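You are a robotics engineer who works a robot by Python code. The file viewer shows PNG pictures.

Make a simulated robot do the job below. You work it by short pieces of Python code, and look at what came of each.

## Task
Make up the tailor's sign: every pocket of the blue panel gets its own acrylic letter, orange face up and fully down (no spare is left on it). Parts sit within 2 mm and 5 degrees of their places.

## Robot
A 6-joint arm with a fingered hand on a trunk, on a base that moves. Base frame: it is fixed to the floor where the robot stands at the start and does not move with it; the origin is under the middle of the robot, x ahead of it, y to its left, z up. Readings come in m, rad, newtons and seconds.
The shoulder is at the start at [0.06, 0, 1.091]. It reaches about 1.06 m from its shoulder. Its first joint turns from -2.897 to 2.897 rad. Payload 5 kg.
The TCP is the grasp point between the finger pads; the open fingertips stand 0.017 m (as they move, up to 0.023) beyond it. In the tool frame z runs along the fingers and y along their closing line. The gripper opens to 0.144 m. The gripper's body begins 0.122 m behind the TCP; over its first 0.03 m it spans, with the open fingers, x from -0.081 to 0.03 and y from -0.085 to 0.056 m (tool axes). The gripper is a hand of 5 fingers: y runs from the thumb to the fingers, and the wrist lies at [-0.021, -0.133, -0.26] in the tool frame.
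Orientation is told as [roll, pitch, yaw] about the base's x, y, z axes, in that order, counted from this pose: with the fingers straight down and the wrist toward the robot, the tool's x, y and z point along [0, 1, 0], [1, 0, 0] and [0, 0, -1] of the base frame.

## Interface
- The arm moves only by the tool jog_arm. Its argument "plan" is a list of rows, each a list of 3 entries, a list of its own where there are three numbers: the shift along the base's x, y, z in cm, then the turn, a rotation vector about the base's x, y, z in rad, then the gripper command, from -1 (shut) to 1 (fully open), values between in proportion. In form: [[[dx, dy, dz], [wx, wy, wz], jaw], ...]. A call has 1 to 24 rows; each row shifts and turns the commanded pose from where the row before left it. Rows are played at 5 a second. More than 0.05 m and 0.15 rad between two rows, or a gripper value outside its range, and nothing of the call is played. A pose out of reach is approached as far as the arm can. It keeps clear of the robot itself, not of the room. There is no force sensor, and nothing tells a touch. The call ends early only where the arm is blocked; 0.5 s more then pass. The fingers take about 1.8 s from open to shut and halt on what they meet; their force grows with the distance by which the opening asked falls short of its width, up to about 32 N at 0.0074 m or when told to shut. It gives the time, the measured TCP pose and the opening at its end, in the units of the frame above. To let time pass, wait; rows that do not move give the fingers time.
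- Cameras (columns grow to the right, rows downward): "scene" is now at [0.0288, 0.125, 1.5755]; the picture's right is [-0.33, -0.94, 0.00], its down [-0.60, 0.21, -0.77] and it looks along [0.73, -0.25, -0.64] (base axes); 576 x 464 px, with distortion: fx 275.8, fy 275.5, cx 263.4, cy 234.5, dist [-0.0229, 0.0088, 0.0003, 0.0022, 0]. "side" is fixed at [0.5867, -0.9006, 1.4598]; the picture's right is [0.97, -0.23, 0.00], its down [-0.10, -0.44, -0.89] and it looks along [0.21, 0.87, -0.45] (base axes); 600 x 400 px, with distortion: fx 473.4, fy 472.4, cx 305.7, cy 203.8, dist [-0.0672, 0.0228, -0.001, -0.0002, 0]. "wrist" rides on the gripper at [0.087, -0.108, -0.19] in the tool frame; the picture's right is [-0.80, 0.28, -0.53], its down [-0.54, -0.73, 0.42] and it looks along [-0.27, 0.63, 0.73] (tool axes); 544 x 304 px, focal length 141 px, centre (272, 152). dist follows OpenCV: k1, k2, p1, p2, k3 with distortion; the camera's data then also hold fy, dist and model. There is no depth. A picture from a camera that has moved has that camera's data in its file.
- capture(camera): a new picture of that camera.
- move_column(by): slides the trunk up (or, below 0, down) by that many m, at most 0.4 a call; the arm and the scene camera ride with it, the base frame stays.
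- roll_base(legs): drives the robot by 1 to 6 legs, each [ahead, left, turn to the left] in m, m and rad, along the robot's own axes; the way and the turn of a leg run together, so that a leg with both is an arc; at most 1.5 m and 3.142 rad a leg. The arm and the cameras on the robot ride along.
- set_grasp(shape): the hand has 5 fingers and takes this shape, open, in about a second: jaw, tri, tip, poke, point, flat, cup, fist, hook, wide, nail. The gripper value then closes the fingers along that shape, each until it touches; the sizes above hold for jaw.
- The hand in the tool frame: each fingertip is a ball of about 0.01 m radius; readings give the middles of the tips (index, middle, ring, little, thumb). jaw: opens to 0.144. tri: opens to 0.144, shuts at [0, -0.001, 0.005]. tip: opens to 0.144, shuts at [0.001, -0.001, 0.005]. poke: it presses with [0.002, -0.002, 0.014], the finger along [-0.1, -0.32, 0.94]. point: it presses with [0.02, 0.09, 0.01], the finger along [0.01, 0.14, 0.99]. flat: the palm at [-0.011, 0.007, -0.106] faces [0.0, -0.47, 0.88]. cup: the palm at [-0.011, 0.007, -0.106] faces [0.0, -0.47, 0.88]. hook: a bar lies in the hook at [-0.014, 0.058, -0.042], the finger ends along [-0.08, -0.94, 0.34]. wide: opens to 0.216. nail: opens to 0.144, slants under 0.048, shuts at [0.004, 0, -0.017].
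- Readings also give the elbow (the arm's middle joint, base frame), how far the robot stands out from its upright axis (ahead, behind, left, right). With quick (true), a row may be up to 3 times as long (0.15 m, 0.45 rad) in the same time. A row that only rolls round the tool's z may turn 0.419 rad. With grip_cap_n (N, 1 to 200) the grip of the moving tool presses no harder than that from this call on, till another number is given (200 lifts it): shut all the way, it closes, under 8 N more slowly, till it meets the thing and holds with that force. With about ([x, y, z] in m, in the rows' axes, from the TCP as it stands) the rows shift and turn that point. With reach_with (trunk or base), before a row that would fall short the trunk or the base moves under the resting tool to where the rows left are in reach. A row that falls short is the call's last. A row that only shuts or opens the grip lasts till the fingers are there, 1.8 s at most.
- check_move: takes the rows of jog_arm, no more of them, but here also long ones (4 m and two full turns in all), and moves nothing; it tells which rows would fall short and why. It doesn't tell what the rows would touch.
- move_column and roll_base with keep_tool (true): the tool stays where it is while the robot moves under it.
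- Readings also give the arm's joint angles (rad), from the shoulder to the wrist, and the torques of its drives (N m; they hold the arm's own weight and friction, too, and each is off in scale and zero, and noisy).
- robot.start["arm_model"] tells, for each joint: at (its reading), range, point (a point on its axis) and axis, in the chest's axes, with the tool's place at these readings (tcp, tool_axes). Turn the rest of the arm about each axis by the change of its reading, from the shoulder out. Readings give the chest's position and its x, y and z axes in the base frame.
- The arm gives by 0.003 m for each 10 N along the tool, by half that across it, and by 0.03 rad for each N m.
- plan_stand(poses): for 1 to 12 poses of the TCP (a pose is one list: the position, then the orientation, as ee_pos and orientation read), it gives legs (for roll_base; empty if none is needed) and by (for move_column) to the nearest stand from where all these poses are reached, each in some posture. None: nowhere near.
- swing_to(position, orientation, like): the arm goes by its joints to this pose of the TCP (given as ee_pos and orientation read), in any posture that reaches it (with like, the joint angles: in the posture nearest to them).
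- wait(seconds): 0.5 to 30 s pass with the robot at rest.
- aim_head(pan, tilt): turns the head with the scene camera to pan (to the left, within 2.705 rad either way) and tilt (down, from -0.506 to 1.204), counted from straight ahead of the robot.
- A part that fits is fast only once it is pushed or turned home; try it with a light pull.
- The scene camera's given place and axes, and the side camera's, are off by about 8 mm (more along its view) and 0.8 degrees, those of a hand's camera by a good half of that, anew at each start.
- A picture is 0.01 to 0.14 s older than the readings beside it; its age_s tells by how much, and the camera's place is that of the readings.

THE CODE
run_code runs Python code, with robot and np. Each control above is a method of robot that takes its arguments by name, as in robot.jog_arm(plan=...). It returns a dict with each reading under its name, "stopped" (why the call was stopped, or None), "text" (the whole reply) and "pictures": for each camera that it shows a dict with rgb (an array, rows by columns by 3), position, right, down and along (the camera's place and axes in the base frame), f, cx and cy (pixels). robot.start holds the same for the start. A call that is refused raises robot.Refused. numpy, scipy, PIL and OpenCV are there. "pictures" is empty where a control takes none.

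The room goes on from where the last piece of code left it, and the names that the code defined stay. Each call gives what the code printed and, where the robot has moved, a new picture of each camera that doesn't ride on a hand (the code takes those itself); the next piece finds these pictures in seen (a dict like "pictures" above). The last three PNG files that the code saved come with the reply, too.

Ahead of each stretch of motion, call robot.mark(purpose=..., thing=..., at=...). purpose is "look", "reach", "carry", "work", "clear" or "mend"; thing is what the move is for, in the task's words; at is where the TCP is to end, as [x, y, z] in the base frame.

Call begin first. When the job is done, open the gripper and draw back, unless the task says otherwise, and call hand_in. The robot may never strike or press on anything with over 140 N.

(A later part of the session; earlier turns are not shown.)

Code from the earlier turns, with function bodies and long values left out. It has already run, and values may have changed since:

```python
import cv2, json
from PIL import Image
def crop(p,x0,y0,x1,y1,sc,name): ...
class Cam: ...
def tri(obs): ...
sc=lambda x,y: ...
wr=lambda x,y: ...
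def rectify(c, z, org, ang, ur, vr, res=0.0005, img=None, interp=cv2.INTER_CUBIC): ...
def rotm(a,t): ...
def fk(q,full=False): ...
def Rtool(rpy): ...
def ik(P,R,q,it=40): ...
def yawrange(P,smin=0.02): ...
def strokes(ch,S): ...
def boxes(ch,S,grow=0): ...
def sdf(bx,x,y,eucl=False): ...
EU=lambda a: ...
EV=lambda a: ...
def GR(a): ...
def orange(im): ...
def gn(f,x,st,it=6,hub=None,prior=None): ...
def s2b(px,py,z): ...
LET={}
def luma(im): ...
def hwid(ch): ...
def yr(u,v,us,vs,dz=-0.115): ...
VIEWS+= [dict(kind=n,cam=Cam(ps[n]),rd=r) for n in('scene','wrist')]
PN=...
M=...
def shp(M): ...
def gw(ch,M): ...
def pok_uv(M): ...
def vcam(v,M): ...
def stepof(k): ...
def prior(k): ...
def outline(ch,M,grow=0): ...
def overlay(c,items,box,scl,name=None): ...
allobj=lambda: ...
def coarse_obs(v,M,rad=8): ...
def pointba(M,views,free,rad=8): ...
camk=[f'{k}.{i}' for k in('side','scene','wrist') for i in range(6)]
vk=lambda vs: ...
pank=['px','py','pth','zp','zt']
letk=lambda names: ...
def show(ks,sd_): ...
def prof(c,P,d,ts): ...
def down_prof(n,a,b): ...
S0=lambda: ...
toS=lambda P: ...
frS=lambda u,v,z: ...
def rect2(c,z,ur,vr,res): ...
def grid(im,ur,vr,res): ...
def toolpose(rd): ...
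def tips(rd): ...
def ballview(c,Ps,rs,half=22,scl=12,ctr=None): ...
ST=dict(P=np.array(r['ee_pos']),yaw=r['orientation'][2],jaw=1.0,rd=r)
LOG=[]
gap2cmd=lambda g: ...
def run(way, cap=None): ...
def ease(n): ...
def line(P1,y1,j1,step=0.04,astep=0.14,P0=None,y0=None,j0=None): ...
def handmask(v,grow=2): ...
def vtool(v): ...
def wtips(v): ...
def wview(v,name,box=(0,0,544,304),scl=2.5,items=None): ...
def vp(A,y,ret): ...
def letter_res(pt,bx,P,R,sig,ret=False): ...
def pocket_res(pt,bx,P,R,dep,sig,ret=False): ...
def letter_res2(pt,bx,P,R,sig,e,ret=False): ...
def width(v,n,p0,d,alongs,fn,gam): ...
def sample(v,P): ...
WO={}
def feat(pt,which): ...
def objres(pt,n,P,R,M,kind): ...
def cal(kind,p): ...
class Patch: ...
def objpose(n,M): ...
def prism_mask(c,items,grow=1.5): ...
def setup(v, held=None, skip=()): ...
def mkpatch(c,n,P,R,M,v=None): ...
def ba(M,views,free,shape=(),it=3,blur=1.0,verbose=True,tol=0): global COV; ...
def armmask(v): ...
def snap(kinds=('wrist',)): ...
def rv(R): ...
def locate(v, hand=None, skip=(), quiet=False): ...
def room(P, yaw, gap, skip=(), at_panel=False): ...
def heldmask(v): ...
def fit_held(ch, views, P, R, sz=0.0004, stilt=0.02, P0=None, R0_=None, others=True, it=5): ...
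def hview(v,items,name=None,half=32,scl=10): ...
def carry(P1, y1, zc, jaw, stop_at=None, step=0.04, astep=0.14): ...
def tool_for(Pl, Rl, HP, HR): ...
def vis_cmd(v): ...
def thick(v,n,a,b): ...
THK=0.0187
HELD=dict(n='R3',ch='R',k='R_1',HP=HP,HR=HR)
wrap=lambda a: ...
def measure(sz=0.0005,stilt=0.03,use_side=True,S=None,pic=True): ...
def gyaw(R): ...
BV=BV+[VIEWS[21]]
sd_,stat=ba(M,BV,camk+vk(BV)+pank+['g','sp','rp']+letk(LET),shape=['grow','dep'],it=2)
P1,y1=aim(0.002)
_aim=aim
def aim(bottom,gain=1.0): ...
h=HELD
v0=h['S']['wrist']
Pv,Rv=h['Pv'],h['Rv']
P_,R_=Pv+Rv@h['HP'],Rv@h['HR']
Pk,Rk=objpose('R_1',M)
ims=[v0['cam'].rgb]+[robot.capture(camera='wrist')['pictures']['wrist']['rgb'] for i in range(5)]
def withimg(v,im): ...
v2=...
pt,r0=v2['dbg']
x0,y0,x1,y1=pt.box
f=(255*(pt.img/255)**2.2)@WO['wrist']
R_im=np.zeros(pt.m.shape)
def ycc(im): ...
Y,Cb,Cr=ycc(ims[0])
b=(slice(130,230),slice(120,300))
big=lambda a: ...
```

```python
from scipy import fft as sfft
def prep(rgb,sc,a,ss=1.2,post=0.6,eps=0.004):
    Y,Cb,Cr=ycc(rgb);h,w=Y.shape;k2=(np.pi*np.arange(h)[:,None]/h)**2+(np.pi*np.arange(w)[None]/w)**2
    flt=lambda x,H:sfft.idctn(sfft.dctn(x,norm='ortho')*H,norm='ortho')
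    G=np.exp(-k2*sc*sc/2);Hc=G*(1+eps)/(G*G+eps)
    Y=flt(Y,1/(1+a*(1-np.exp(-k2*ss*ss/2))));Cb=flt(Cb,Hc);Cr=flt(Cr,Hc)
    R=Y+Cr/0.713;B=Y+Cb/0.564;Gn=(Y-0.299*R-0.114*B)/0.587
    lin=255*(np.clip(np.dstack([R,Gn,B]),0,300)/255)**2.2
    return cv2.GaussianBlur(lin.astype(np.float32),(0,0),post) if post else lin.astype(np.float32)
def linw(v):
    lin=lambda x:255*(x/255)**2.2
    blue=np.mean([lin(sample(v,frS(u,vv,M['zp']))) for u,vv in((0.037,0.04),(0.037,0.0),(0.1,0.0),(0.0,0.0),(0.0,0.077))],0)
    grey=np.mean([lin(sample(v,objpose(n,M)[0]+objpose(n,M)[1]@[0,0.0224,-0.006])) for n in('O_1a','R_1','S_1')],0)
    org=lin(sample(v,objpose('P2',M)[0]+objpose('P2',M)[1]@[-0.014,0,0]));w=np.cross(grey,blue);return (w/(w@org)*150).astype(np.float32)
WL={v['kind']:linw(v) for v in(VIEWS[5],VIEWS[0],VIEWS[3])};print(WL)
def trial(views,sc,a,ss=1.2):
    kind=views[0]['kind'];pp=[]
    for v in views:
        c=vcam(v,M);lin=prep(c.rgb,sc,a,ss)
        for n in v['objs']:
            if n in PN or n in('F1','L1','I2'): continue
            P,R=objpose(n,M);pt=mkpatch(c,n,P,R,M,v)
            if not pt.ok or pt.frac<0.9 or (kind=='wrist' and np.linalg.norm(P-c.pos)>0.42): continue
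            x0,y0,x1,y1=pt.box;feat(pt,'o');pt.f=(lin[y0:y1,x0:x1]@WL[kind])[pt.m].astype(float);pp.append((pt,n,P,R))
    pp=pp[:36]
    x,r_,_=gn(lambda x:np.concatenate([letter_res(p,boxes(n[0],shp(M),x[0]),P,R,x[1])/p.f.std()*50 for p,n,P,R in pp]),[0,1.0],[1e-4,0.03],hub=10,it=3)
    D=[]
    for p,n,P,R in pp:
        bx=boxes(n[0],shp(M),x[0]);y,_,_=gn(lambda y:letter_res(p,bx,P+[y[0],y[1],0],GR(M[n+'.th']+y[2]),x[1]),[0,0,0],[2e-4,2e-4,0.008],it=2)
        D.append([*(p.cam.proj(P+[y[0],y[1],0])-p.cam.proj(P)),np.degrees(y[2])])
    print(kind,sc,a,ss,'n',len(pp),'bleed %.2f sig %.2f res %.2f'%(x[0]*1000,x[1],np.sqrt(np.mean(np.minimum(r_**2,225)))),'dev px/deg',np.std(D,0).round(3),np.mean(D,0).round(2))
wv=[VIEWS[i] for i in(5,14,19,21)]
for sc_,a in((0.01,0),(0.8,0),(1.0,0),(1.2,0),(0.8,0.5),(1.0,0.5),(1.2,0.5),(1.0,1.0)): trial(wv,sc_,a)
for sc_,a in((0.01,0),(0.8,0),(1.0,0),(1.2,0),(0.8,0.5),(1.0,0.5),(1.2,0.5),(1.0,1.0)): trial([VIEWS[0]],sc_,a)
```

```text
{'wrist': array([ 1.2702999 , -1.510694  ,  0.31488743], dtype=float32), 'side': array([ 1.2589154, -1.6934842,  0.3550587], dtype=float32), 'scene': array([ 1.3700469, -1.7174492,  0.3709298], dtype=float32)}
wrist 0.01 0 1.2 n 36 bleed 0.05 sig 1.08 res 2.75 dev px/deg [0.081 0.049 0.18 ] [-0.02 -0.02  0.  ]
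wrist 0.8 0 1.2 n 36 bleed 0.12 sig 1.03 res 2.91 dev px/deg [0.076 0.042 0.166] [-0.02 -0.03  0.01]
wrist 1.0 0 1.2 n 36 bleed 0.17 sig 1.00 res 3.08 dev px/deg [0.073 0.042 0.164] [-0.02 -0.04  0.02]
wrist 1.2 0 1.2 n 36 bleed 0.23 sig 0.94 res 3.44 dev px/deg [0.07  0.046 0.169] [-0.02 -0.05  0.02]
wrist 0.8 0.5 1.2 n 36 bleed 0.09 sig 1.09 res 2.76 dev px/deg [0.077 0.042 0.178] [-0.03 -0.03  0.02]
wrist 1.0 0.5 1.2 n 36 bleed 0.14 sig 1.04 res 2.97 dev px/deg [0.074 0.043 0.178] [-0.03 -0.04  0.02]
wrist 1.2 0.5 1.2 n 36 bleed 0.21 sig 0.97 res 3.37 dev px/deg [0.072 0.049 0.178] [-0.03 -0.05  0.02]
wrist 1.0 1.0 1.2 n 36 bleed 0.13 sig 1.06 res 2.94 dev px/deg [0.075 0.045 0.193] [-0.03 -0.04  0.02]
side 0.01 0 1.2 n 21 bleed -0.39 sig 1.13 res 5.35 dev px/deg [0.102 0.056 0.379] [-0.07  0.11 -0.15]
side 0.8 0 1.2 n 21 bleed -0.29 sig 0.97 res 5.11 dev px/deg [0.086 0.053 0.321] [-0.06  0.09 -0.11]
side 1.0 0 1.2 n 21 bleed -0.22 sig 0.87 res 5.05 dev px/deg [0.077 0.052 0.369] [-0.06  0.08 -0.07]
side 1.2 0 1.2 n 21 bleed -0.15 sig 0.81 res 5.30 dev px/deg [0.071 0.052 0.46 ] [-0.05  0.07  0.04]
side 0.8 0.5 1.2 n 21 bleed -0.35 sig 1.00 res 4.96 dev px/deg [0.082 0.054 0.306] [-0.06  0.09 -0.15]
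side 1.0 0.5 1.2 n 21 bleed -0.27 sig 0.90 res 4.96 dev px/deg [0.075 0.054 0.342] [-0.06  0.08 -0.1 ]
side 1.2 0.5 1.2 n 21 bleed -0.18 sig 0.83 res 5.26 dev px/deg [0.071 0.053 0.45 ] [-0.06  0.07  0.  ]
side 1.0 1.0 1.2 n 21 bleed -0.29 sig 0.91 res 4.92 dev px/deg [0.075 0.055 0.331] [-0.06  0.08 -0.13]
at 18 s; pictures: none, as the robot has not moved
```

```python
PREP={'wrist':(0.9,0.4),'side':(0.9,0.5),'scene':(0.9,0.5)}
def ofeat(cam):
    key=(id(cam.rgb),PREP[cam.kind])
    if key not in FC:
        if len(FC)>60: FC.clear()
        FC[key]=(prep(cam.rgb,*PREP[cam.kind])@WL[cam.kind],cam.rgb)
    return FC[key][0]
FC={}
def feat(pt,which):
    if getattr(pt,'fk',None)!=which:
        x0,y0,x1,y1=pt.box
        f=ofeat(pt.cam)[y0:y1,x0:x1] if which=='o' else luma(255*(pt.img/255)**2.2)
        pt.f=f[pt.m].astype(float);pt.fk=which
        yy,xx=np.nonzero(pt.m);pt.gx=(xx-xx.mean())/(xx.std()+1);pt.gy=(yy-yy.mean())/(yy.std()+1)
    return pt.f
M.update({'wrist.bl':0.0001,'wrist.sc':1.06,'side.bl':-0.0003,'side.sc':0.95,'scene.bl':-0.0002,'scene.sc':0.9})
tiles=[]
for pr in((0.01,0),(0.9,0.4),(1.2,0.4),(1.4,0.4)):
    PREP['wrist']=pr;o=[];row=[]
    for i in(17,19,21,23):
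        v=VIEWS[i];Pv,Rv=vtool(v);a=fit_held('R',[v],Pv+Rv@h['HP'],Rv@h['HR'],0.0001,0.004)
        o.append([*(Rv.T@(a[0]-Pv)*1000)[:2],rv(Rv.T@a[1]@h['HR'].T)[2],a[3][0][2]])
        pt,r0=v['dbg'];f=ofeat(v['cam'])[162:206,242:286];row.append(cv2.resize(np.clip(f/np.percentile(f,95)*200+30,0,255).astype(np.uint8),None,fx=8,fy=8,interpolation=cv2.INTER_NEAREST))
    print(pr,np.round(o,2).tolist());tiles.append(np.hstack(row))
Image.fromarray(np.vstack(tiles[:3])).save('a.png')
```

```text
(0.01, 0) [[-5.82, 0.0, 0.03, 8.1], [-5.92, -0.04, -0.59, 4.9], [-6.01, 0.42, -0.3, 5.2], [-5.32, 0.96, 0.72, 4.3]]
(0.9, 0.4) [[-5.77, 0.12, -0.37, 8.2], [-5.95, 0.03, -0.94, 4.8], [-6.0, 0.53, -0.6, 5.7], [-5.28, 1.04, 0.4, 4.4]]
(1.2, 0.4) [[-5.72, 0.22, -0.62, 9.0], [-5.97, 0.08, -1.15, 5.3], [-5.96, 0.6, -0.83, 6.5], [-5.25, 1.1, 0.16, 5.3]]
(1.4, 0.4) [[-5.65, 0.31, -0.91, 10.0], [-5.98, 0.13, -1.31, 6.6], [-5.94, 0.66, -0.98, 7.8], [-5.21, 1.14, -0.04, 6.8]]
at 18 s; pictures: a.png
```

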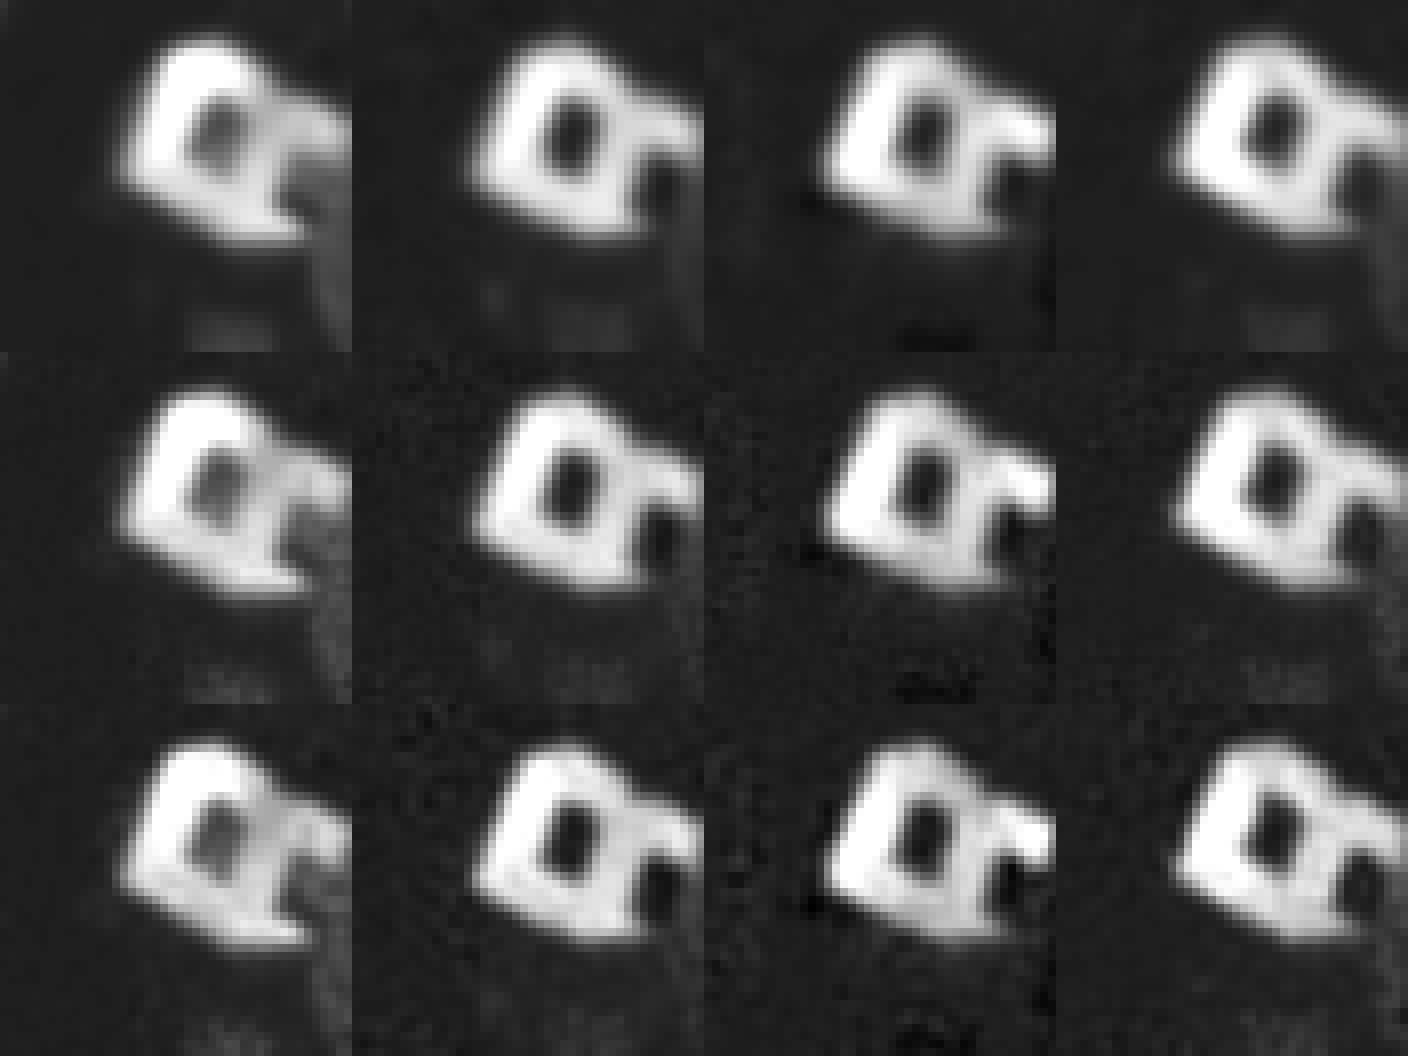

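```python
PREP['wrist']=(0.9,0.4)
sd_,stat=ba(M,BV,camk+vk(BV)+pank+['g','sp','rp']+letk(LET),shape=['grow','dep'],it=2,verbose=False);show(pank+['g','sp','rp','grow','dep'],sd_);M['zq']=M['zp']-M['dep']+THK
measure(S=HELD['S'],pic=False,stilt=0.015)
P1,y1=aim(0.001);print((P1-ST['P'])*1000,np.degrees(y1-ST['yaw']))
robot.mark(purpose='carry',thing='letter R into its pocket in TAILOR',at=[float(a) for a in P1-[0,0,0.004]])
run([(P1,y1,-1.0)])
measure(stilt=0.015);
```

```text
px 709.65±0.47; py -125.58±0.43; pth 172.88±1.50; zp 970.77±2.40; zt 977.37±2.40; g 13.95±0.02; sp 27.73±0.06; rp 80.04±0.04; grow 0.65±0.01; dep 5.96±0.05
  view 23 n 25 res 3.9 vis-cmd [-1.5 -0.2 -0.1] [-0.04 -0.33  0.04] bad [('L_1', 14), ('O_1a', 16)]
  pred : du -0.81 dv 0.83 bottom 1.37 dyaw -0.69 tilt [ 0.3 -0.1] sd [0. 0. 0. 0.] slip [0. 0. 0.] 
  wrist: du -0.73 dv 0.89 bottom 1.33 dyaw -1.09 tilt [0.3 0.2] sd [0.19 0.33 0.46 0.58] slip [ 0.1  0.1 -0. ] [('wrist', 0.64, 4.4)]
  both : du -0.80 dv 0.89 bottom 1.42 dyaw -1.37 tilt [0.  0.4] sd [0.15 0.19 0.23 0.51] slip [0.  0.1 0. ] [('wrist', 0.64, 4.4), ('side', 0.54, 11.1)]
[-0.76055364 -0.93163539 -0.41633448] 1.3748946332756413
t 18.9 n 1 err [-0.6 -1.4  0.7] rpy [ 0.   -0.11 -0.15] gap 35.9 idx [-0.1 28.7  6.3] thb [  1.2 -26.3   4. ] 
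  view 25 n 25 res 3.7 vis-cmd [-1.2  0.2  0.3] [-0.12 -0.12 -0.36] bad [('L_1', 15), ('O_1a', 16)]
  pred : du -0.27 dv 0.35 bottom 1.40 dyaw 0.28 tilt [ 0.1 -0.1] sd [0. 0. 0. 0.] slip [0. 0. 0.] 
  wrist: du -0.27 dv 0.25 bottom 1.32 dyaw -0.97 tilt [0.3 0.4] sd [0.18 0.33 0.46 0.57] slip [-0.  -0.1 -0.1] [('wrist', 0.65, 4.1)]
  both : du -0.13 dv 0.15 bottom 1.10 dyaw -1.00 tilt [0.3 0.4] sd [0.15 0.2  0.24 0.51] slip [ 0.1 -0.2 -0.3] [('wrist', 0.65, 4.1), ('side', 0.56, 12.6)]
at 19 s; pictures: scene, side, a.png
```

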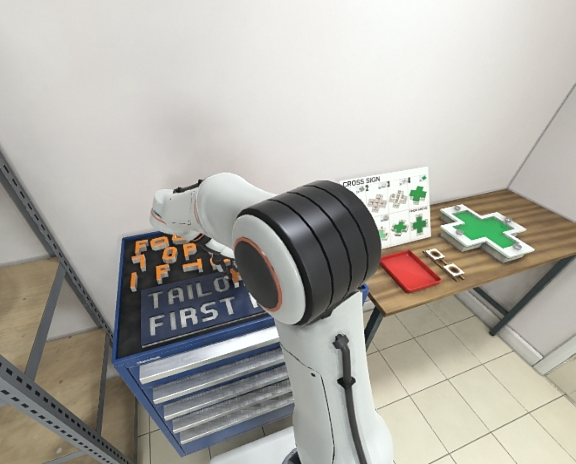

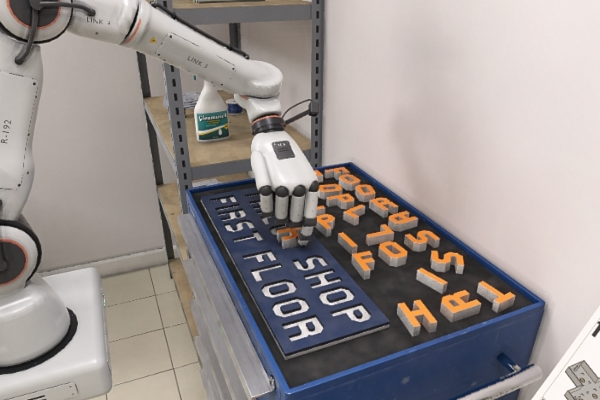

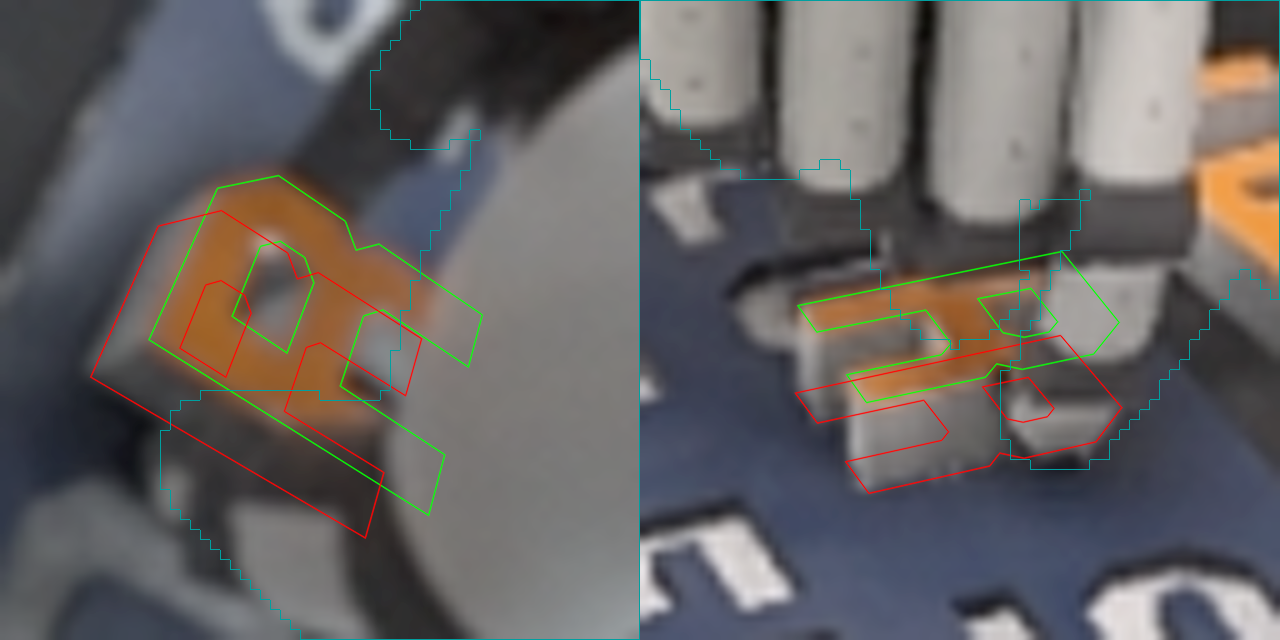

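```python
P1,y1=aim(-0.002,gain=0.5);print((P1-ST['P'])*1000,np.degrees(y1-ST['yaw']))
run([(np.r_[P1[:2],(P1[2]+ST['P'][2])/2],y1,-1.0),(P1,y1,-1.0)])
measure(sz=0.002,stilt=0.03);print(ST['rd']['joint torques'],LOG[-2][3]['joint torques'])
crop(HELD['S']['side']['cam'].rgb,265,215,325,260,16,'b.png')
```

```text
[-0.10639689 -0.12656012 -3.10003139] 0.5015003382655236
t 19.6 n 2 err [-0.3 -1.6  3. ] rpy [ 0.06 -0.17 -0.19] gap 34.1 idx [-0.1 28.7  6.3] thb [  0.3 -27.4   3.4] 
  view 27 n 24 res 3.6 vis-cmd [-1.3 -0.3  2.9] [-0.19 -0.21 -0.14] bad [('L_1', 15), ('O_1a', 13)]
  pred : du 0.32 dv 0.08 bottom 0.94 dyaw 1.00 tilt [ 0.1 -0.2] sd [0. 0. 0. 0.] slip [0. 0. 0.] 
  wrist: du 0.69 dv -0.70 bottom -0.18 dyaw 1.19 tilt [0.5 0.1] sd [0.32 0.66 0.97 0.53] slip [ 0.4 -0.8 -1.1] [('wrist', 0.63, 3.7)]
  both : du 0.30 dv -0.49 bottom 0.47 dyaw 0.96 tilt [0.1 0.4] sd [0.16 0.24 0.29 0.49] slip [-0.  -0.6 -0.5] [('wrist', 0.63, 3.8), ('side', 0.58, 14.2)]
[-1.43, -17.1, -2.37, -10.61, -1.46, -0.29, 0.11] [-0.55, -20.83, -1.78, -13.15, -2.06, -0.24, 0.2]
at 20 s; pictures: scene, side, a.png, b.png
```

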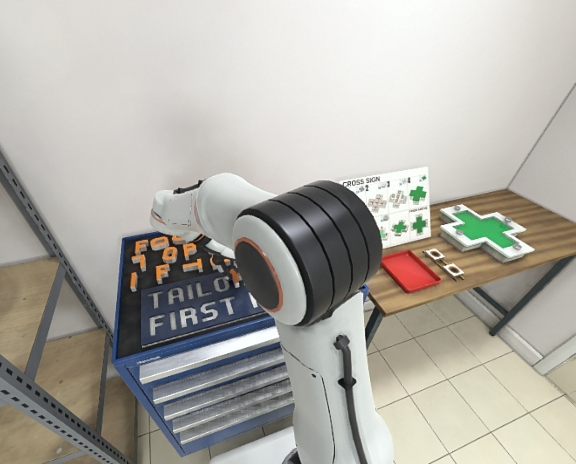

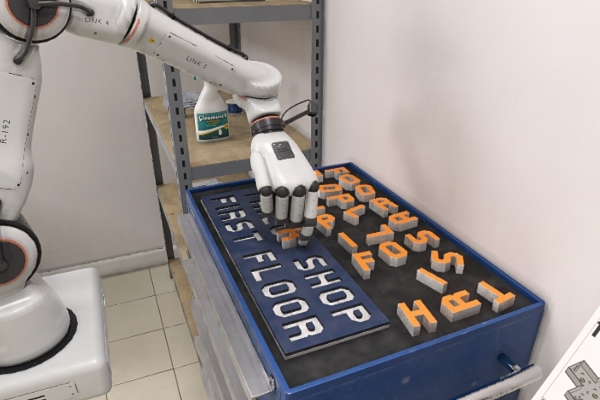

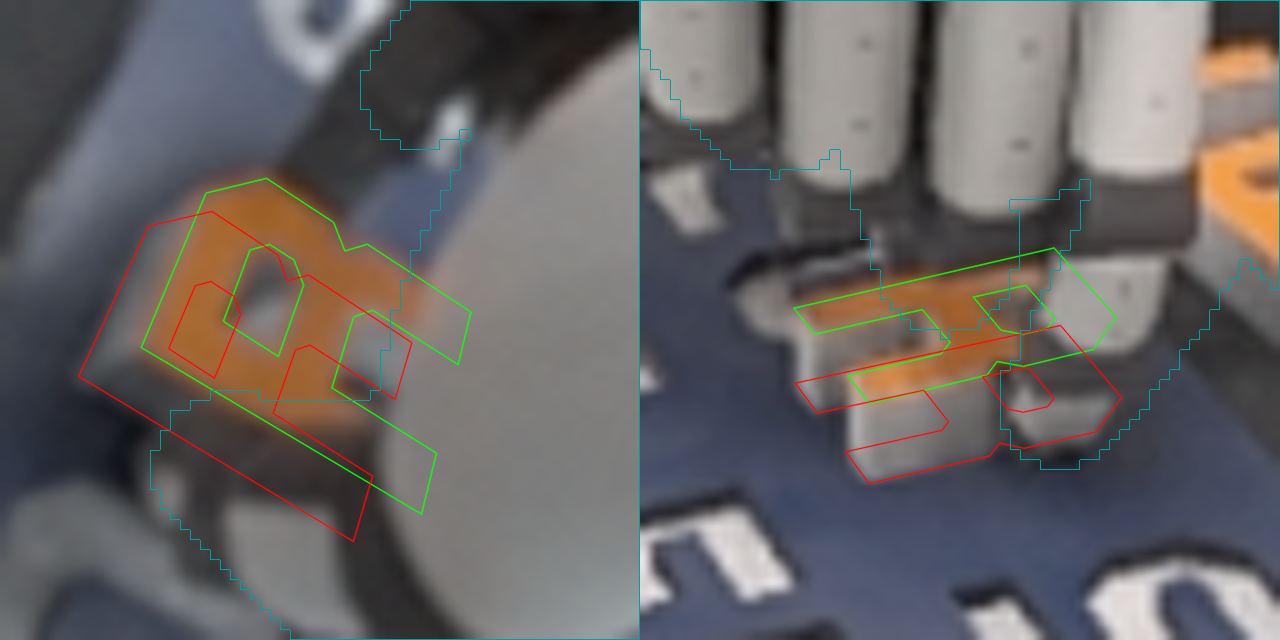

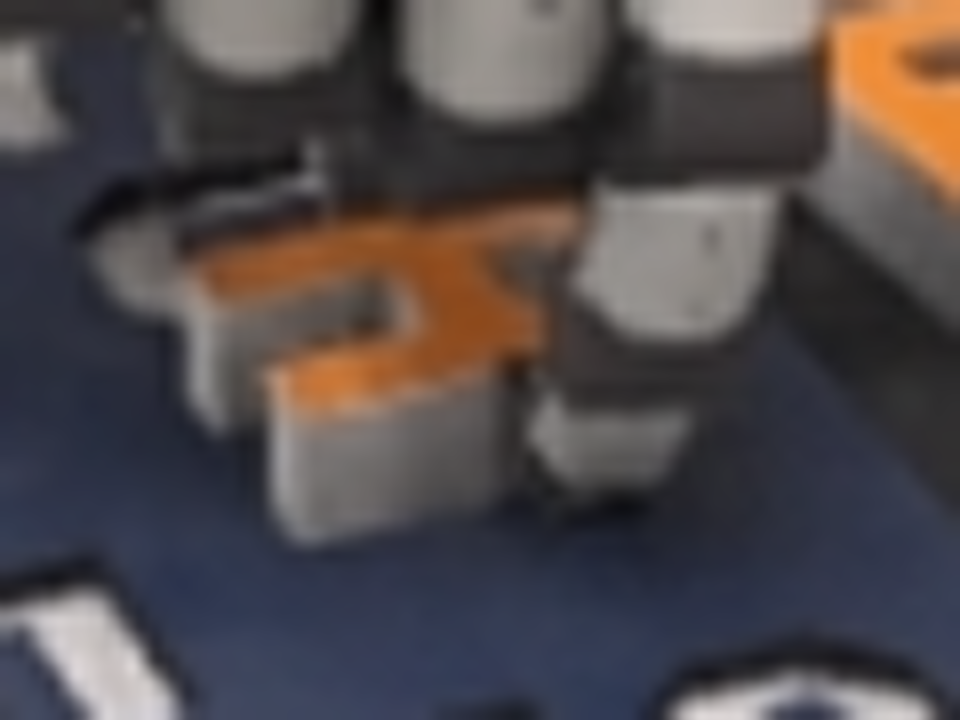

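```python
Pk,Rk=objpose('R_1',M);d=Rk@np.array([-0.0004,0.0006,0]);P0,y0=ST['P'].copy(),ST['yaw']
robot.mark(purpose='work',thing='letter R, seat it in its pocket',at=[float(a) for a in P0+d])
run([(P0+d*0.5+[0,0,0.0014],y0-np.radians(0.5),-1.0),(P0+d*1.2+[0,0,0.0014],y0-np.radians(1.2),-1.0)])
measure(sz=0.001,stilt=0.02);print(ST['rd']['joint torques'])
crop(HELD['S']['side']['cam'].rgb,265,215,325,260,16,'b.png')
```

```text
t 20.3 n 2 err [ 0.3 -1.   2.4] rpy [ 0.   -0.17 -0.02] gap 34.4 idx [ 0.7 27.8  6.3] thb [ -0.9 -27.7   3.8] 
  view 29 n 24 res 3.8 vis-cmd [-1.4 -0.8  1.5] [-0.27 -0.2   0.4 ] bad [('L_1', 15), ('O_1a', 15)]
  pred : du 0.28 dv 0.53 bottom 0.95 dyaw 0.34 tilt [ 0.1 -0.3] sd [0. 0. 0. 0.] slip [0. 0. 0.] 
  wrist: du 0.11 dv -0.23 bottom 0.49 dyaw 0.82 tilt [0.7 0.2] sd [0.26 0.53 0.76 0.57] slip [-0.2 -0.8 -0.5] [('wrist', 0.64, 4.2)]
  both : du 0.16 dv -0.29 bottom 0.44 dyaw 0.63 tilt [0.3 0.1] sd [0.16 0.22 0.27 0.52] slip [-0.1 -0.8 -0.5] [('wrist', 0.63, 4.3), ('side', 0.58, 13.7)]
[-0.48, -19.43, -1.77, -12.74, -1.91, -0.19, 0.22]
at 20 s; pictures: scene, side, a.png, b.png
```

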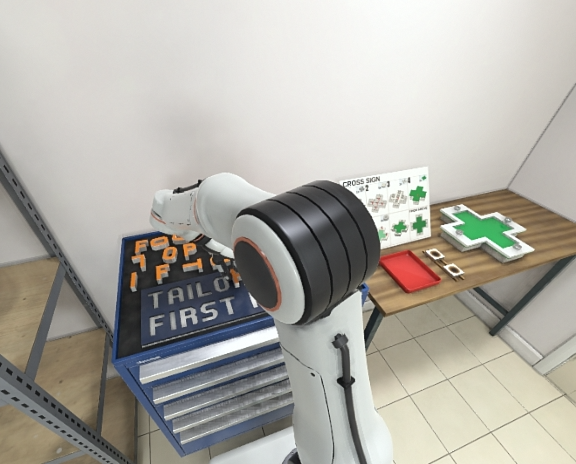

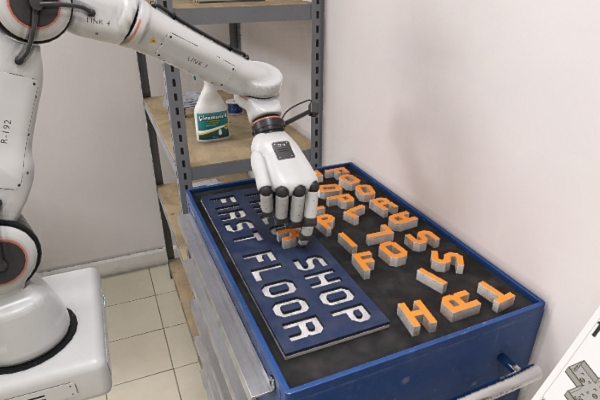

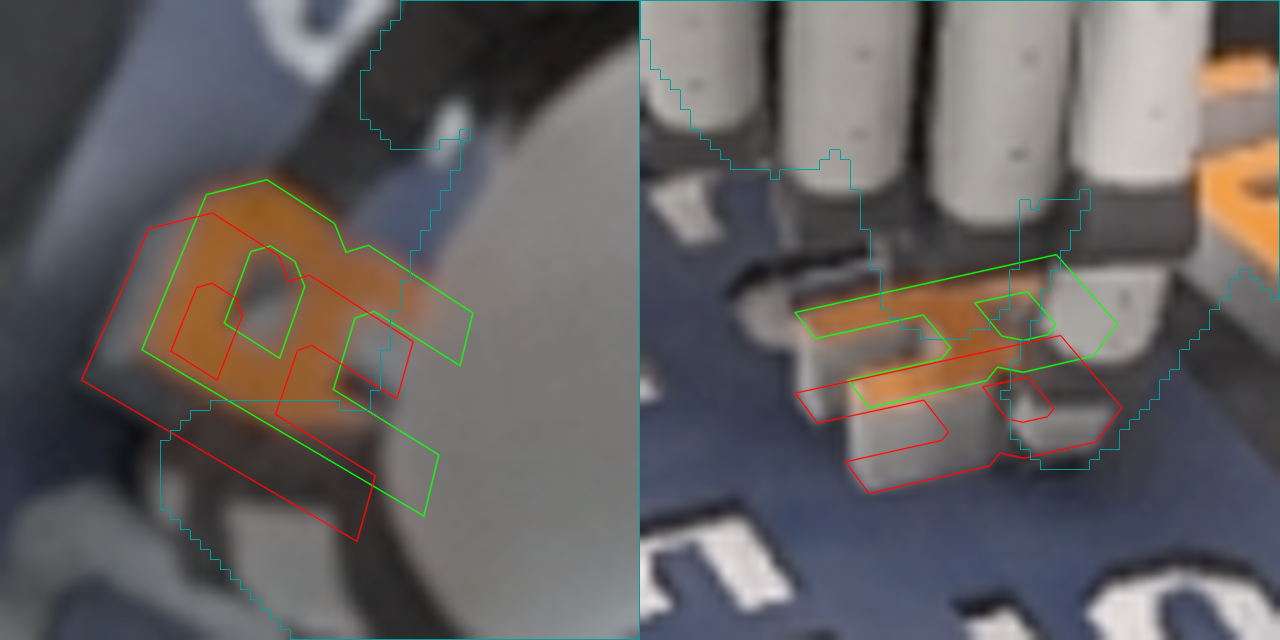

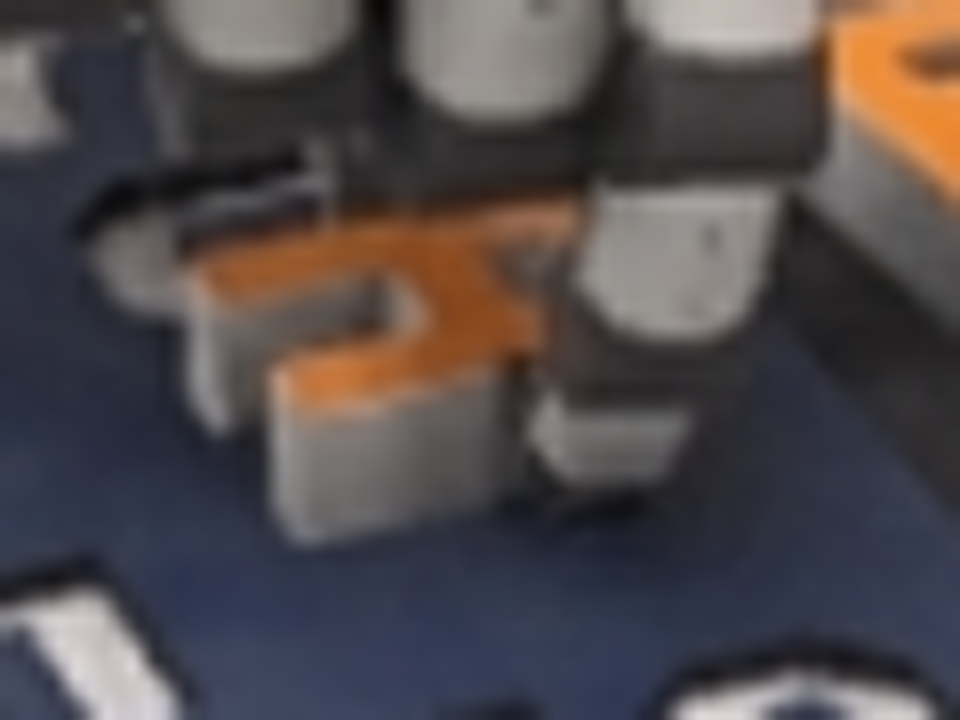

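```python
c0=vcam(VIEWS[0],M);c1=vcam(HELD['S']['side'],M)
def locrect(c,k,z,half=0.036,res=0.00011):
    Pk,Rk=objpose(k,M);im=rectify(c,M['zp']+z,Pk[:2],M['pth'],(-half*0.8,half*0.8),(-half,half),res,interp=cv2.INTER_CUBIC).copy()
    im=(255*(im/255.)**0.7).astype(np.uint8)
    for o in outline(k[0],M,M['grow']): cv2.polylines(im,[np.round(np.c_[(o[:,0]+half*0.8)/res,(half-o[:,1])/res]*8).astype(np.int32)],True,(255,0,0),1,cv2.LINE_AA,3)
    return im
cw=vcam(HELD['S']['wrist'],M);cw25=vcam(VIEWS[25],M)
Image.fromarray(np.vstack([np.hstack([locrect(c0,'R_1',0),locrect(c1,'R_1',0),locrect(vcam(VIEWS[26],M),'R_1',0)]),np.hstack([locrect(vcam(VIEWS[5],M),'R_1',0),locrect(cw,'R_1',0),locrect(cw,'R_1',0.0192)])])).save('a.png')
ts=np.arange(-0.008,0.008,0.0001);Pk,Rk=objpose('R_1',M)
for c in(c0,c1,vcam(VIEWS[28],M),vcam(VIEWS[26],M),vcam(VIEWS[24],M)):
    o=[]
    for p0,d,al in(((0.0196,-0.02),(1,0),np.linspace(-0.004,0.004,9)),((0.0196,-0.01),(1,0),np.linspace(-0.004,0.004,9)),((0.014,-0.028),(0,-1),np.linspace(-0.001,0.004,5))):
        d=np.r_[d,0.];a=np.array([-d[1],d[0],0]);y=np.mean([prof(c,Pk+Rk@(np.r_[p0,0]+a*t),Rk@d,ts) for t in al],0);l=luma((255*(y/255)**2.2).astype(np.float32))
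        g=np.gradient(cv2.GaussianBlur(l[None],(0,0),6)[0]);w=np.clip(-g-(-g).max()*0.4,0,None);o.append(round(float((w*ts).sum()/w.sum()*1000),2))
    print(o)
```

```text
[0.99, 0.48, -2.5]
[-0.6, -1.9, 0.61]
[-0.79, -2.26, 0.62]
[-2.44, -2.01, 1.11]
[-3.75, -3.98, 0.11]
at 20 s; pictures: a.png
```

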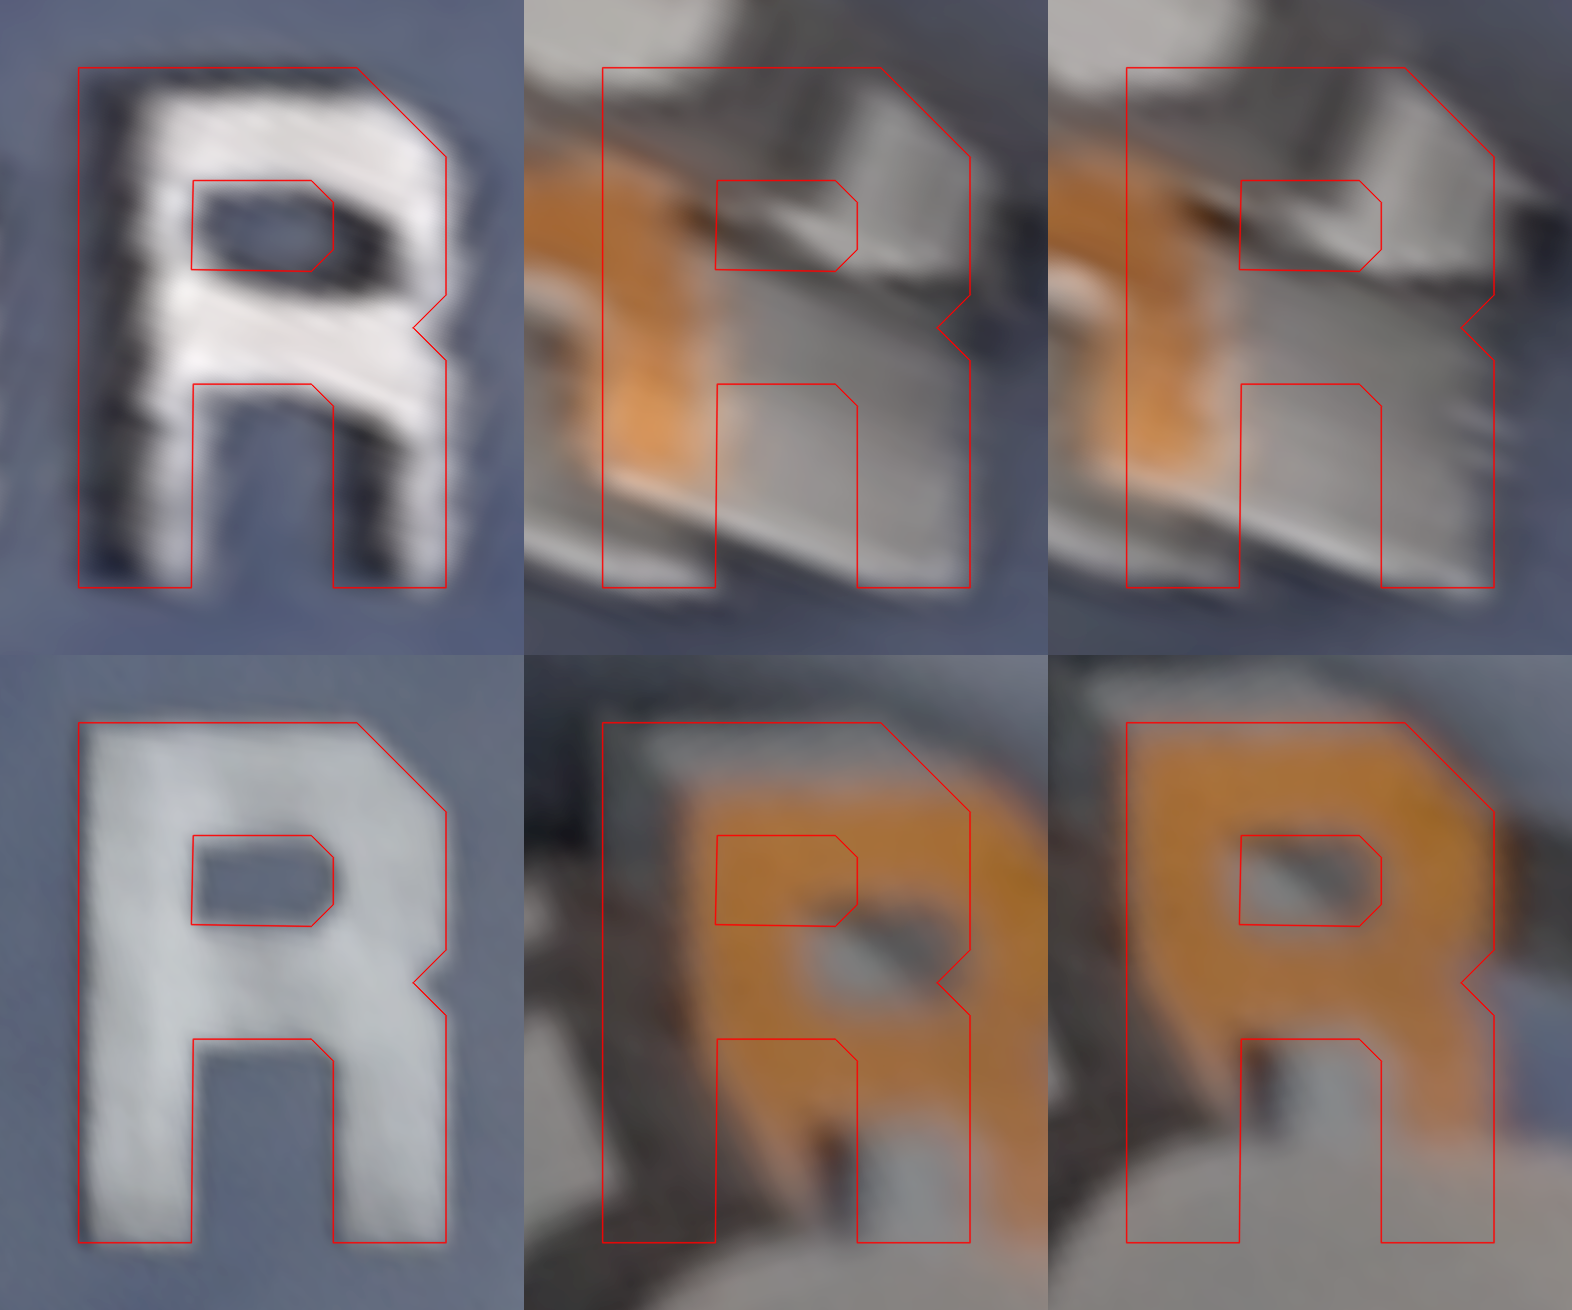

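```python
def tipview(sv,wv,i,rs=(0.008,0.01),half=13,scl=20,gam=0.5):
    c=vcam(sv,M);P=wtips(wv)[i];im=ballview(c,[P]*len(rs),rs,half,scl)
    im=(255*(im/255.)**(gam/0.7)).astype(np.uint8)
    x0,y0=(np.round(c.proj(P))-half).astype(int);u=(c.proj(np.r_[P[:2],M['zp']])-[x0,y0]+.5)*scl-.5
    cv2.drawMarker(im,tuple(int(a) for a in u),(255,0,0),cv2.MARKER_CROSS,12,1);print(sv['id'],i,'tip centre above panel',round((P[2]-M['zp'])*1000,1));return im
Image.fromarray(np.vstack([np.hstack([tipview(VIEWS[20],VIEWS[19],0),tipview(VIEWS[26],VIEWS[25],0),tipview(VIEWS[28],VIEWS[27],0)]),
  np.hstack([tipview(VIEWS[22],VIEWS[21],0),tipview(VIEWS[22],VIEWS[21],1),tipview(VIEWS[6],VIEWS[5],1)])])).save('a.png')
```

```text
20 0 tip centre above panel 33.3
26 0 tip centre above panel 14.4
28 0 tip centre above panel 14.0
22 0 tip centre above panel 16.4
22 1 tip centre above panel 17.7
6 1 tip centre above panel 135.1
at 20 s; pictures: a.png
```

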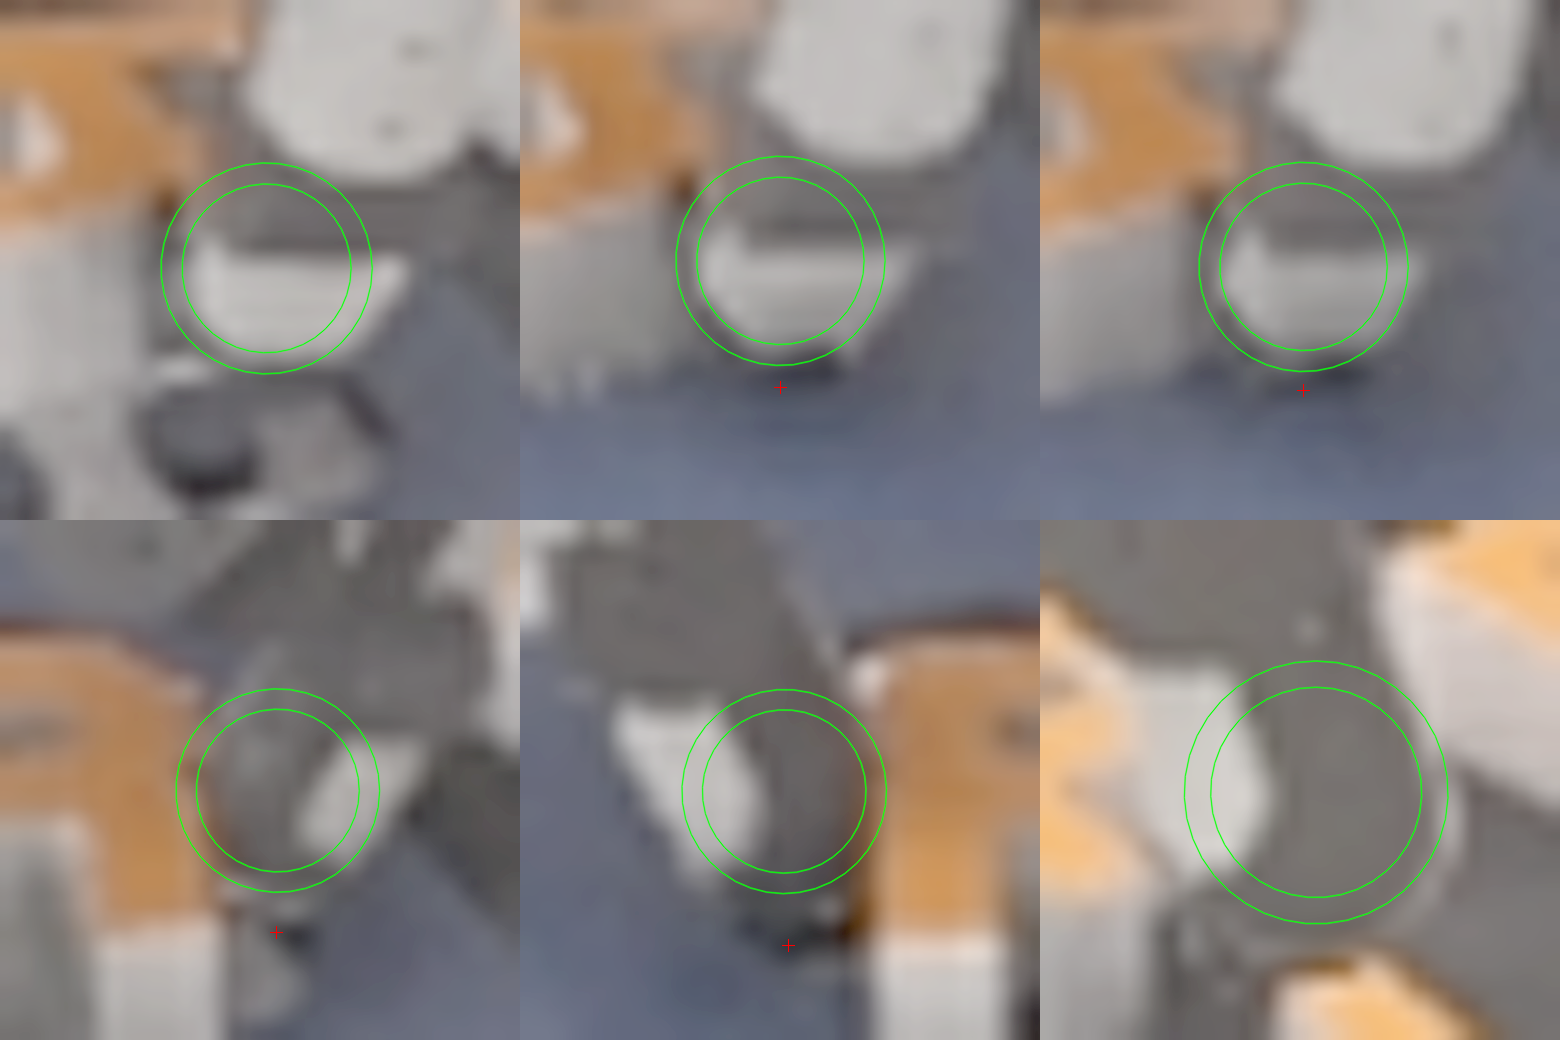

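```python
for P,y,j,rd in LOG: print(round(rd['t'],1),(P*1000).round(1),rd['joint torques'],rd['chest position'][2],rd['finger_gap'],np.array(rd['fingertips'][0])*1000,np.array(rd['fingertips'][4])*1000)
for i in(14,15,17,19,21,23,25,27,29):
    P,R=vtool(VIEWS[i]);print(i,'tcp over mat %.2f over panel %.2f'%((P[2]-M['zt']+THK)*1000,(P[2]-M['zp'])*1000),vis_cmd(VIEWS[i]))
def g(im,gam=0.55): return (255*(im/255.)**gam).astype(np.uint8)
a=[g(cv2.resize(VIEWS[i]['cam'].rgb[y:y+34,x:x+44],None,fx=16,fy=16,interpolation=cv2.INTER_CUBIC)) for i,x,y in((18,378,275),(16,378,275),(20,283,212),(28,283,222))]
Image.fromarray(np.vstack([np.hstack(a[:2]),np.hstack(a[2:])])).save('a.png')
a=[g(cv2.resize(VIEWS[i]['cam'].rgb[y:y+h_,x:x+w_],None,fx=12,fy=12,interpolation=cv2.INTER_CUBIC)) for i,x,y,w_,h_ in((6,322,198,110,50),(22,255,205,110,50))]
Image.fromarray(np.vstack(a)).save('b.png')
```

```text
4.7 [ 822.9 -314.2 1110. ] [-0.86, -17.73, -1.72, -17.08, -0.5, -2.21, 0.22] 1.0909 0.0667 [ 1.2 42.1  5.8] [  0.1 -44.9   3.5]
6.9 [ 868.9 -298.4 1060. ] [-0.32, -22.54, -2.04, -15.87, -1.82, -1.51, 0.22] 1.0909 0.0566 [-0.5 38.2  4.3] [  0.1 -39.4   4.4]
8.4 [ 884.2 -293.2 1026.9] [-0.43, -25.78, -1.74, -15.43, -2.29, -0.98, 0.19] 1.0909 0.048 [-1.  33.1  5.1] [ -0.1 -34.2   3.5]
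9.6 [ 883.1 -296.2  978.2] [-0.8, -26.58, -1.71, -13.54, -2.19, -0.66, 0.25] 1.0914 0.0484 [-1.  33.1  5.1] [ -0.1 -34.2   3.5]
10.8 [ 883.1 -295.3  978.2] [-0.65, -25.94, -1.91, -14.21, -2.26, -0.6, 0.18] 1.0913 0.0367 [ 0.7 27.7  5.7] [ -0.4 -28.8   4.1]
13.7 [ 754.9 -114.  1008.8] [-0.8, -20.82, -1.6, -13.51, -2.12, -0.28, 0.15] 1.0914 0.0339 [ 0.  27.8  5.4] [ -1.4 -27.8   4.7]
16.1 [ 749.4 -109.4  991.8] [0.05, -14.63, -1.84, -15.39, -1.12, -1.71, 0.29] 1.0906 0.0346 [ 0.  27.8  5.4] [ -0.6 -28.4   3.9]
18.5 [ 756.  -113.   991.5] [-0.57, -20.41, -2.12, -13.25, -2.04, -0.1, 0.19] 1.091 0.0359 [-0.1 28.7  6.3] [  1.2 -26.3   4. ]
18.9 [ 755.3 -113.9  991.1] [-0.55, -20.83, -1.78, -13.15, -2.06, -0.24, 0.2] 1.0909 0.0359 [-0.1 28.7  6.3] [  1.2 -26.3   4. ]
19.6 [ 755.2 -114.   988. ] [-1.43, -17.1, -2.37, -10.61, -1.46, -0.29, 0.11] 1.0911 0.0341 [-0.1 28.7  6.3] [  0.3 -27.4   3.4]
20.3 [ 755.8 -113.4  989.4] [-0.48, -19.43, -1.77, -12.74, -1.91, -0.19, 0.22] 1.0909 0.0344 [ 0.7 27.8  6.3] [ -0.9 -27.7   3.8]
14 tcp over mat 68.74 over panel 56.64 [-1.35  0.48  0.52 -0.21 -0.11 -0.04]
15 tcp over mat 19.97 over panel 7.87 [-1.56 -1.01  0.47 -0.02  0.02 -0.05]
17 tcp over mat 19.48 over panel 7.38 [-1.05  0.11 -0.02 -0.03 -0.04 -0.03]
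19 tcp over mat 50.87 over panel 38.76 [ 0.07 -0.43  0.77  0.14  0.16 -0.08]
21 tcp over mat 33.80 over panel 21.70 [-1.52 -1.19  0.66 -0.01 -0.16  0.04]
23 tcp over mat 32.69 over panel 20.59 [-1.55 -0.23 -0.15 -0.04 -0.33  0.04]
25 tcp over mat 32.70 over panel 20.60 [-1.2   0.17  0.28 -0.12 -0.12 -0.36]
27 tcp over mat 32.25 over panel 20.14 [-1.27 -0.26  2.92 -0.19 -0.21 -0.14]
29 tcp over mat 32.26 over panel 20.15 [-1.45 -0.8   1.53 -0.27 -0.2   0.4 ]
at 20 s; pictures: a.png, b.png
```

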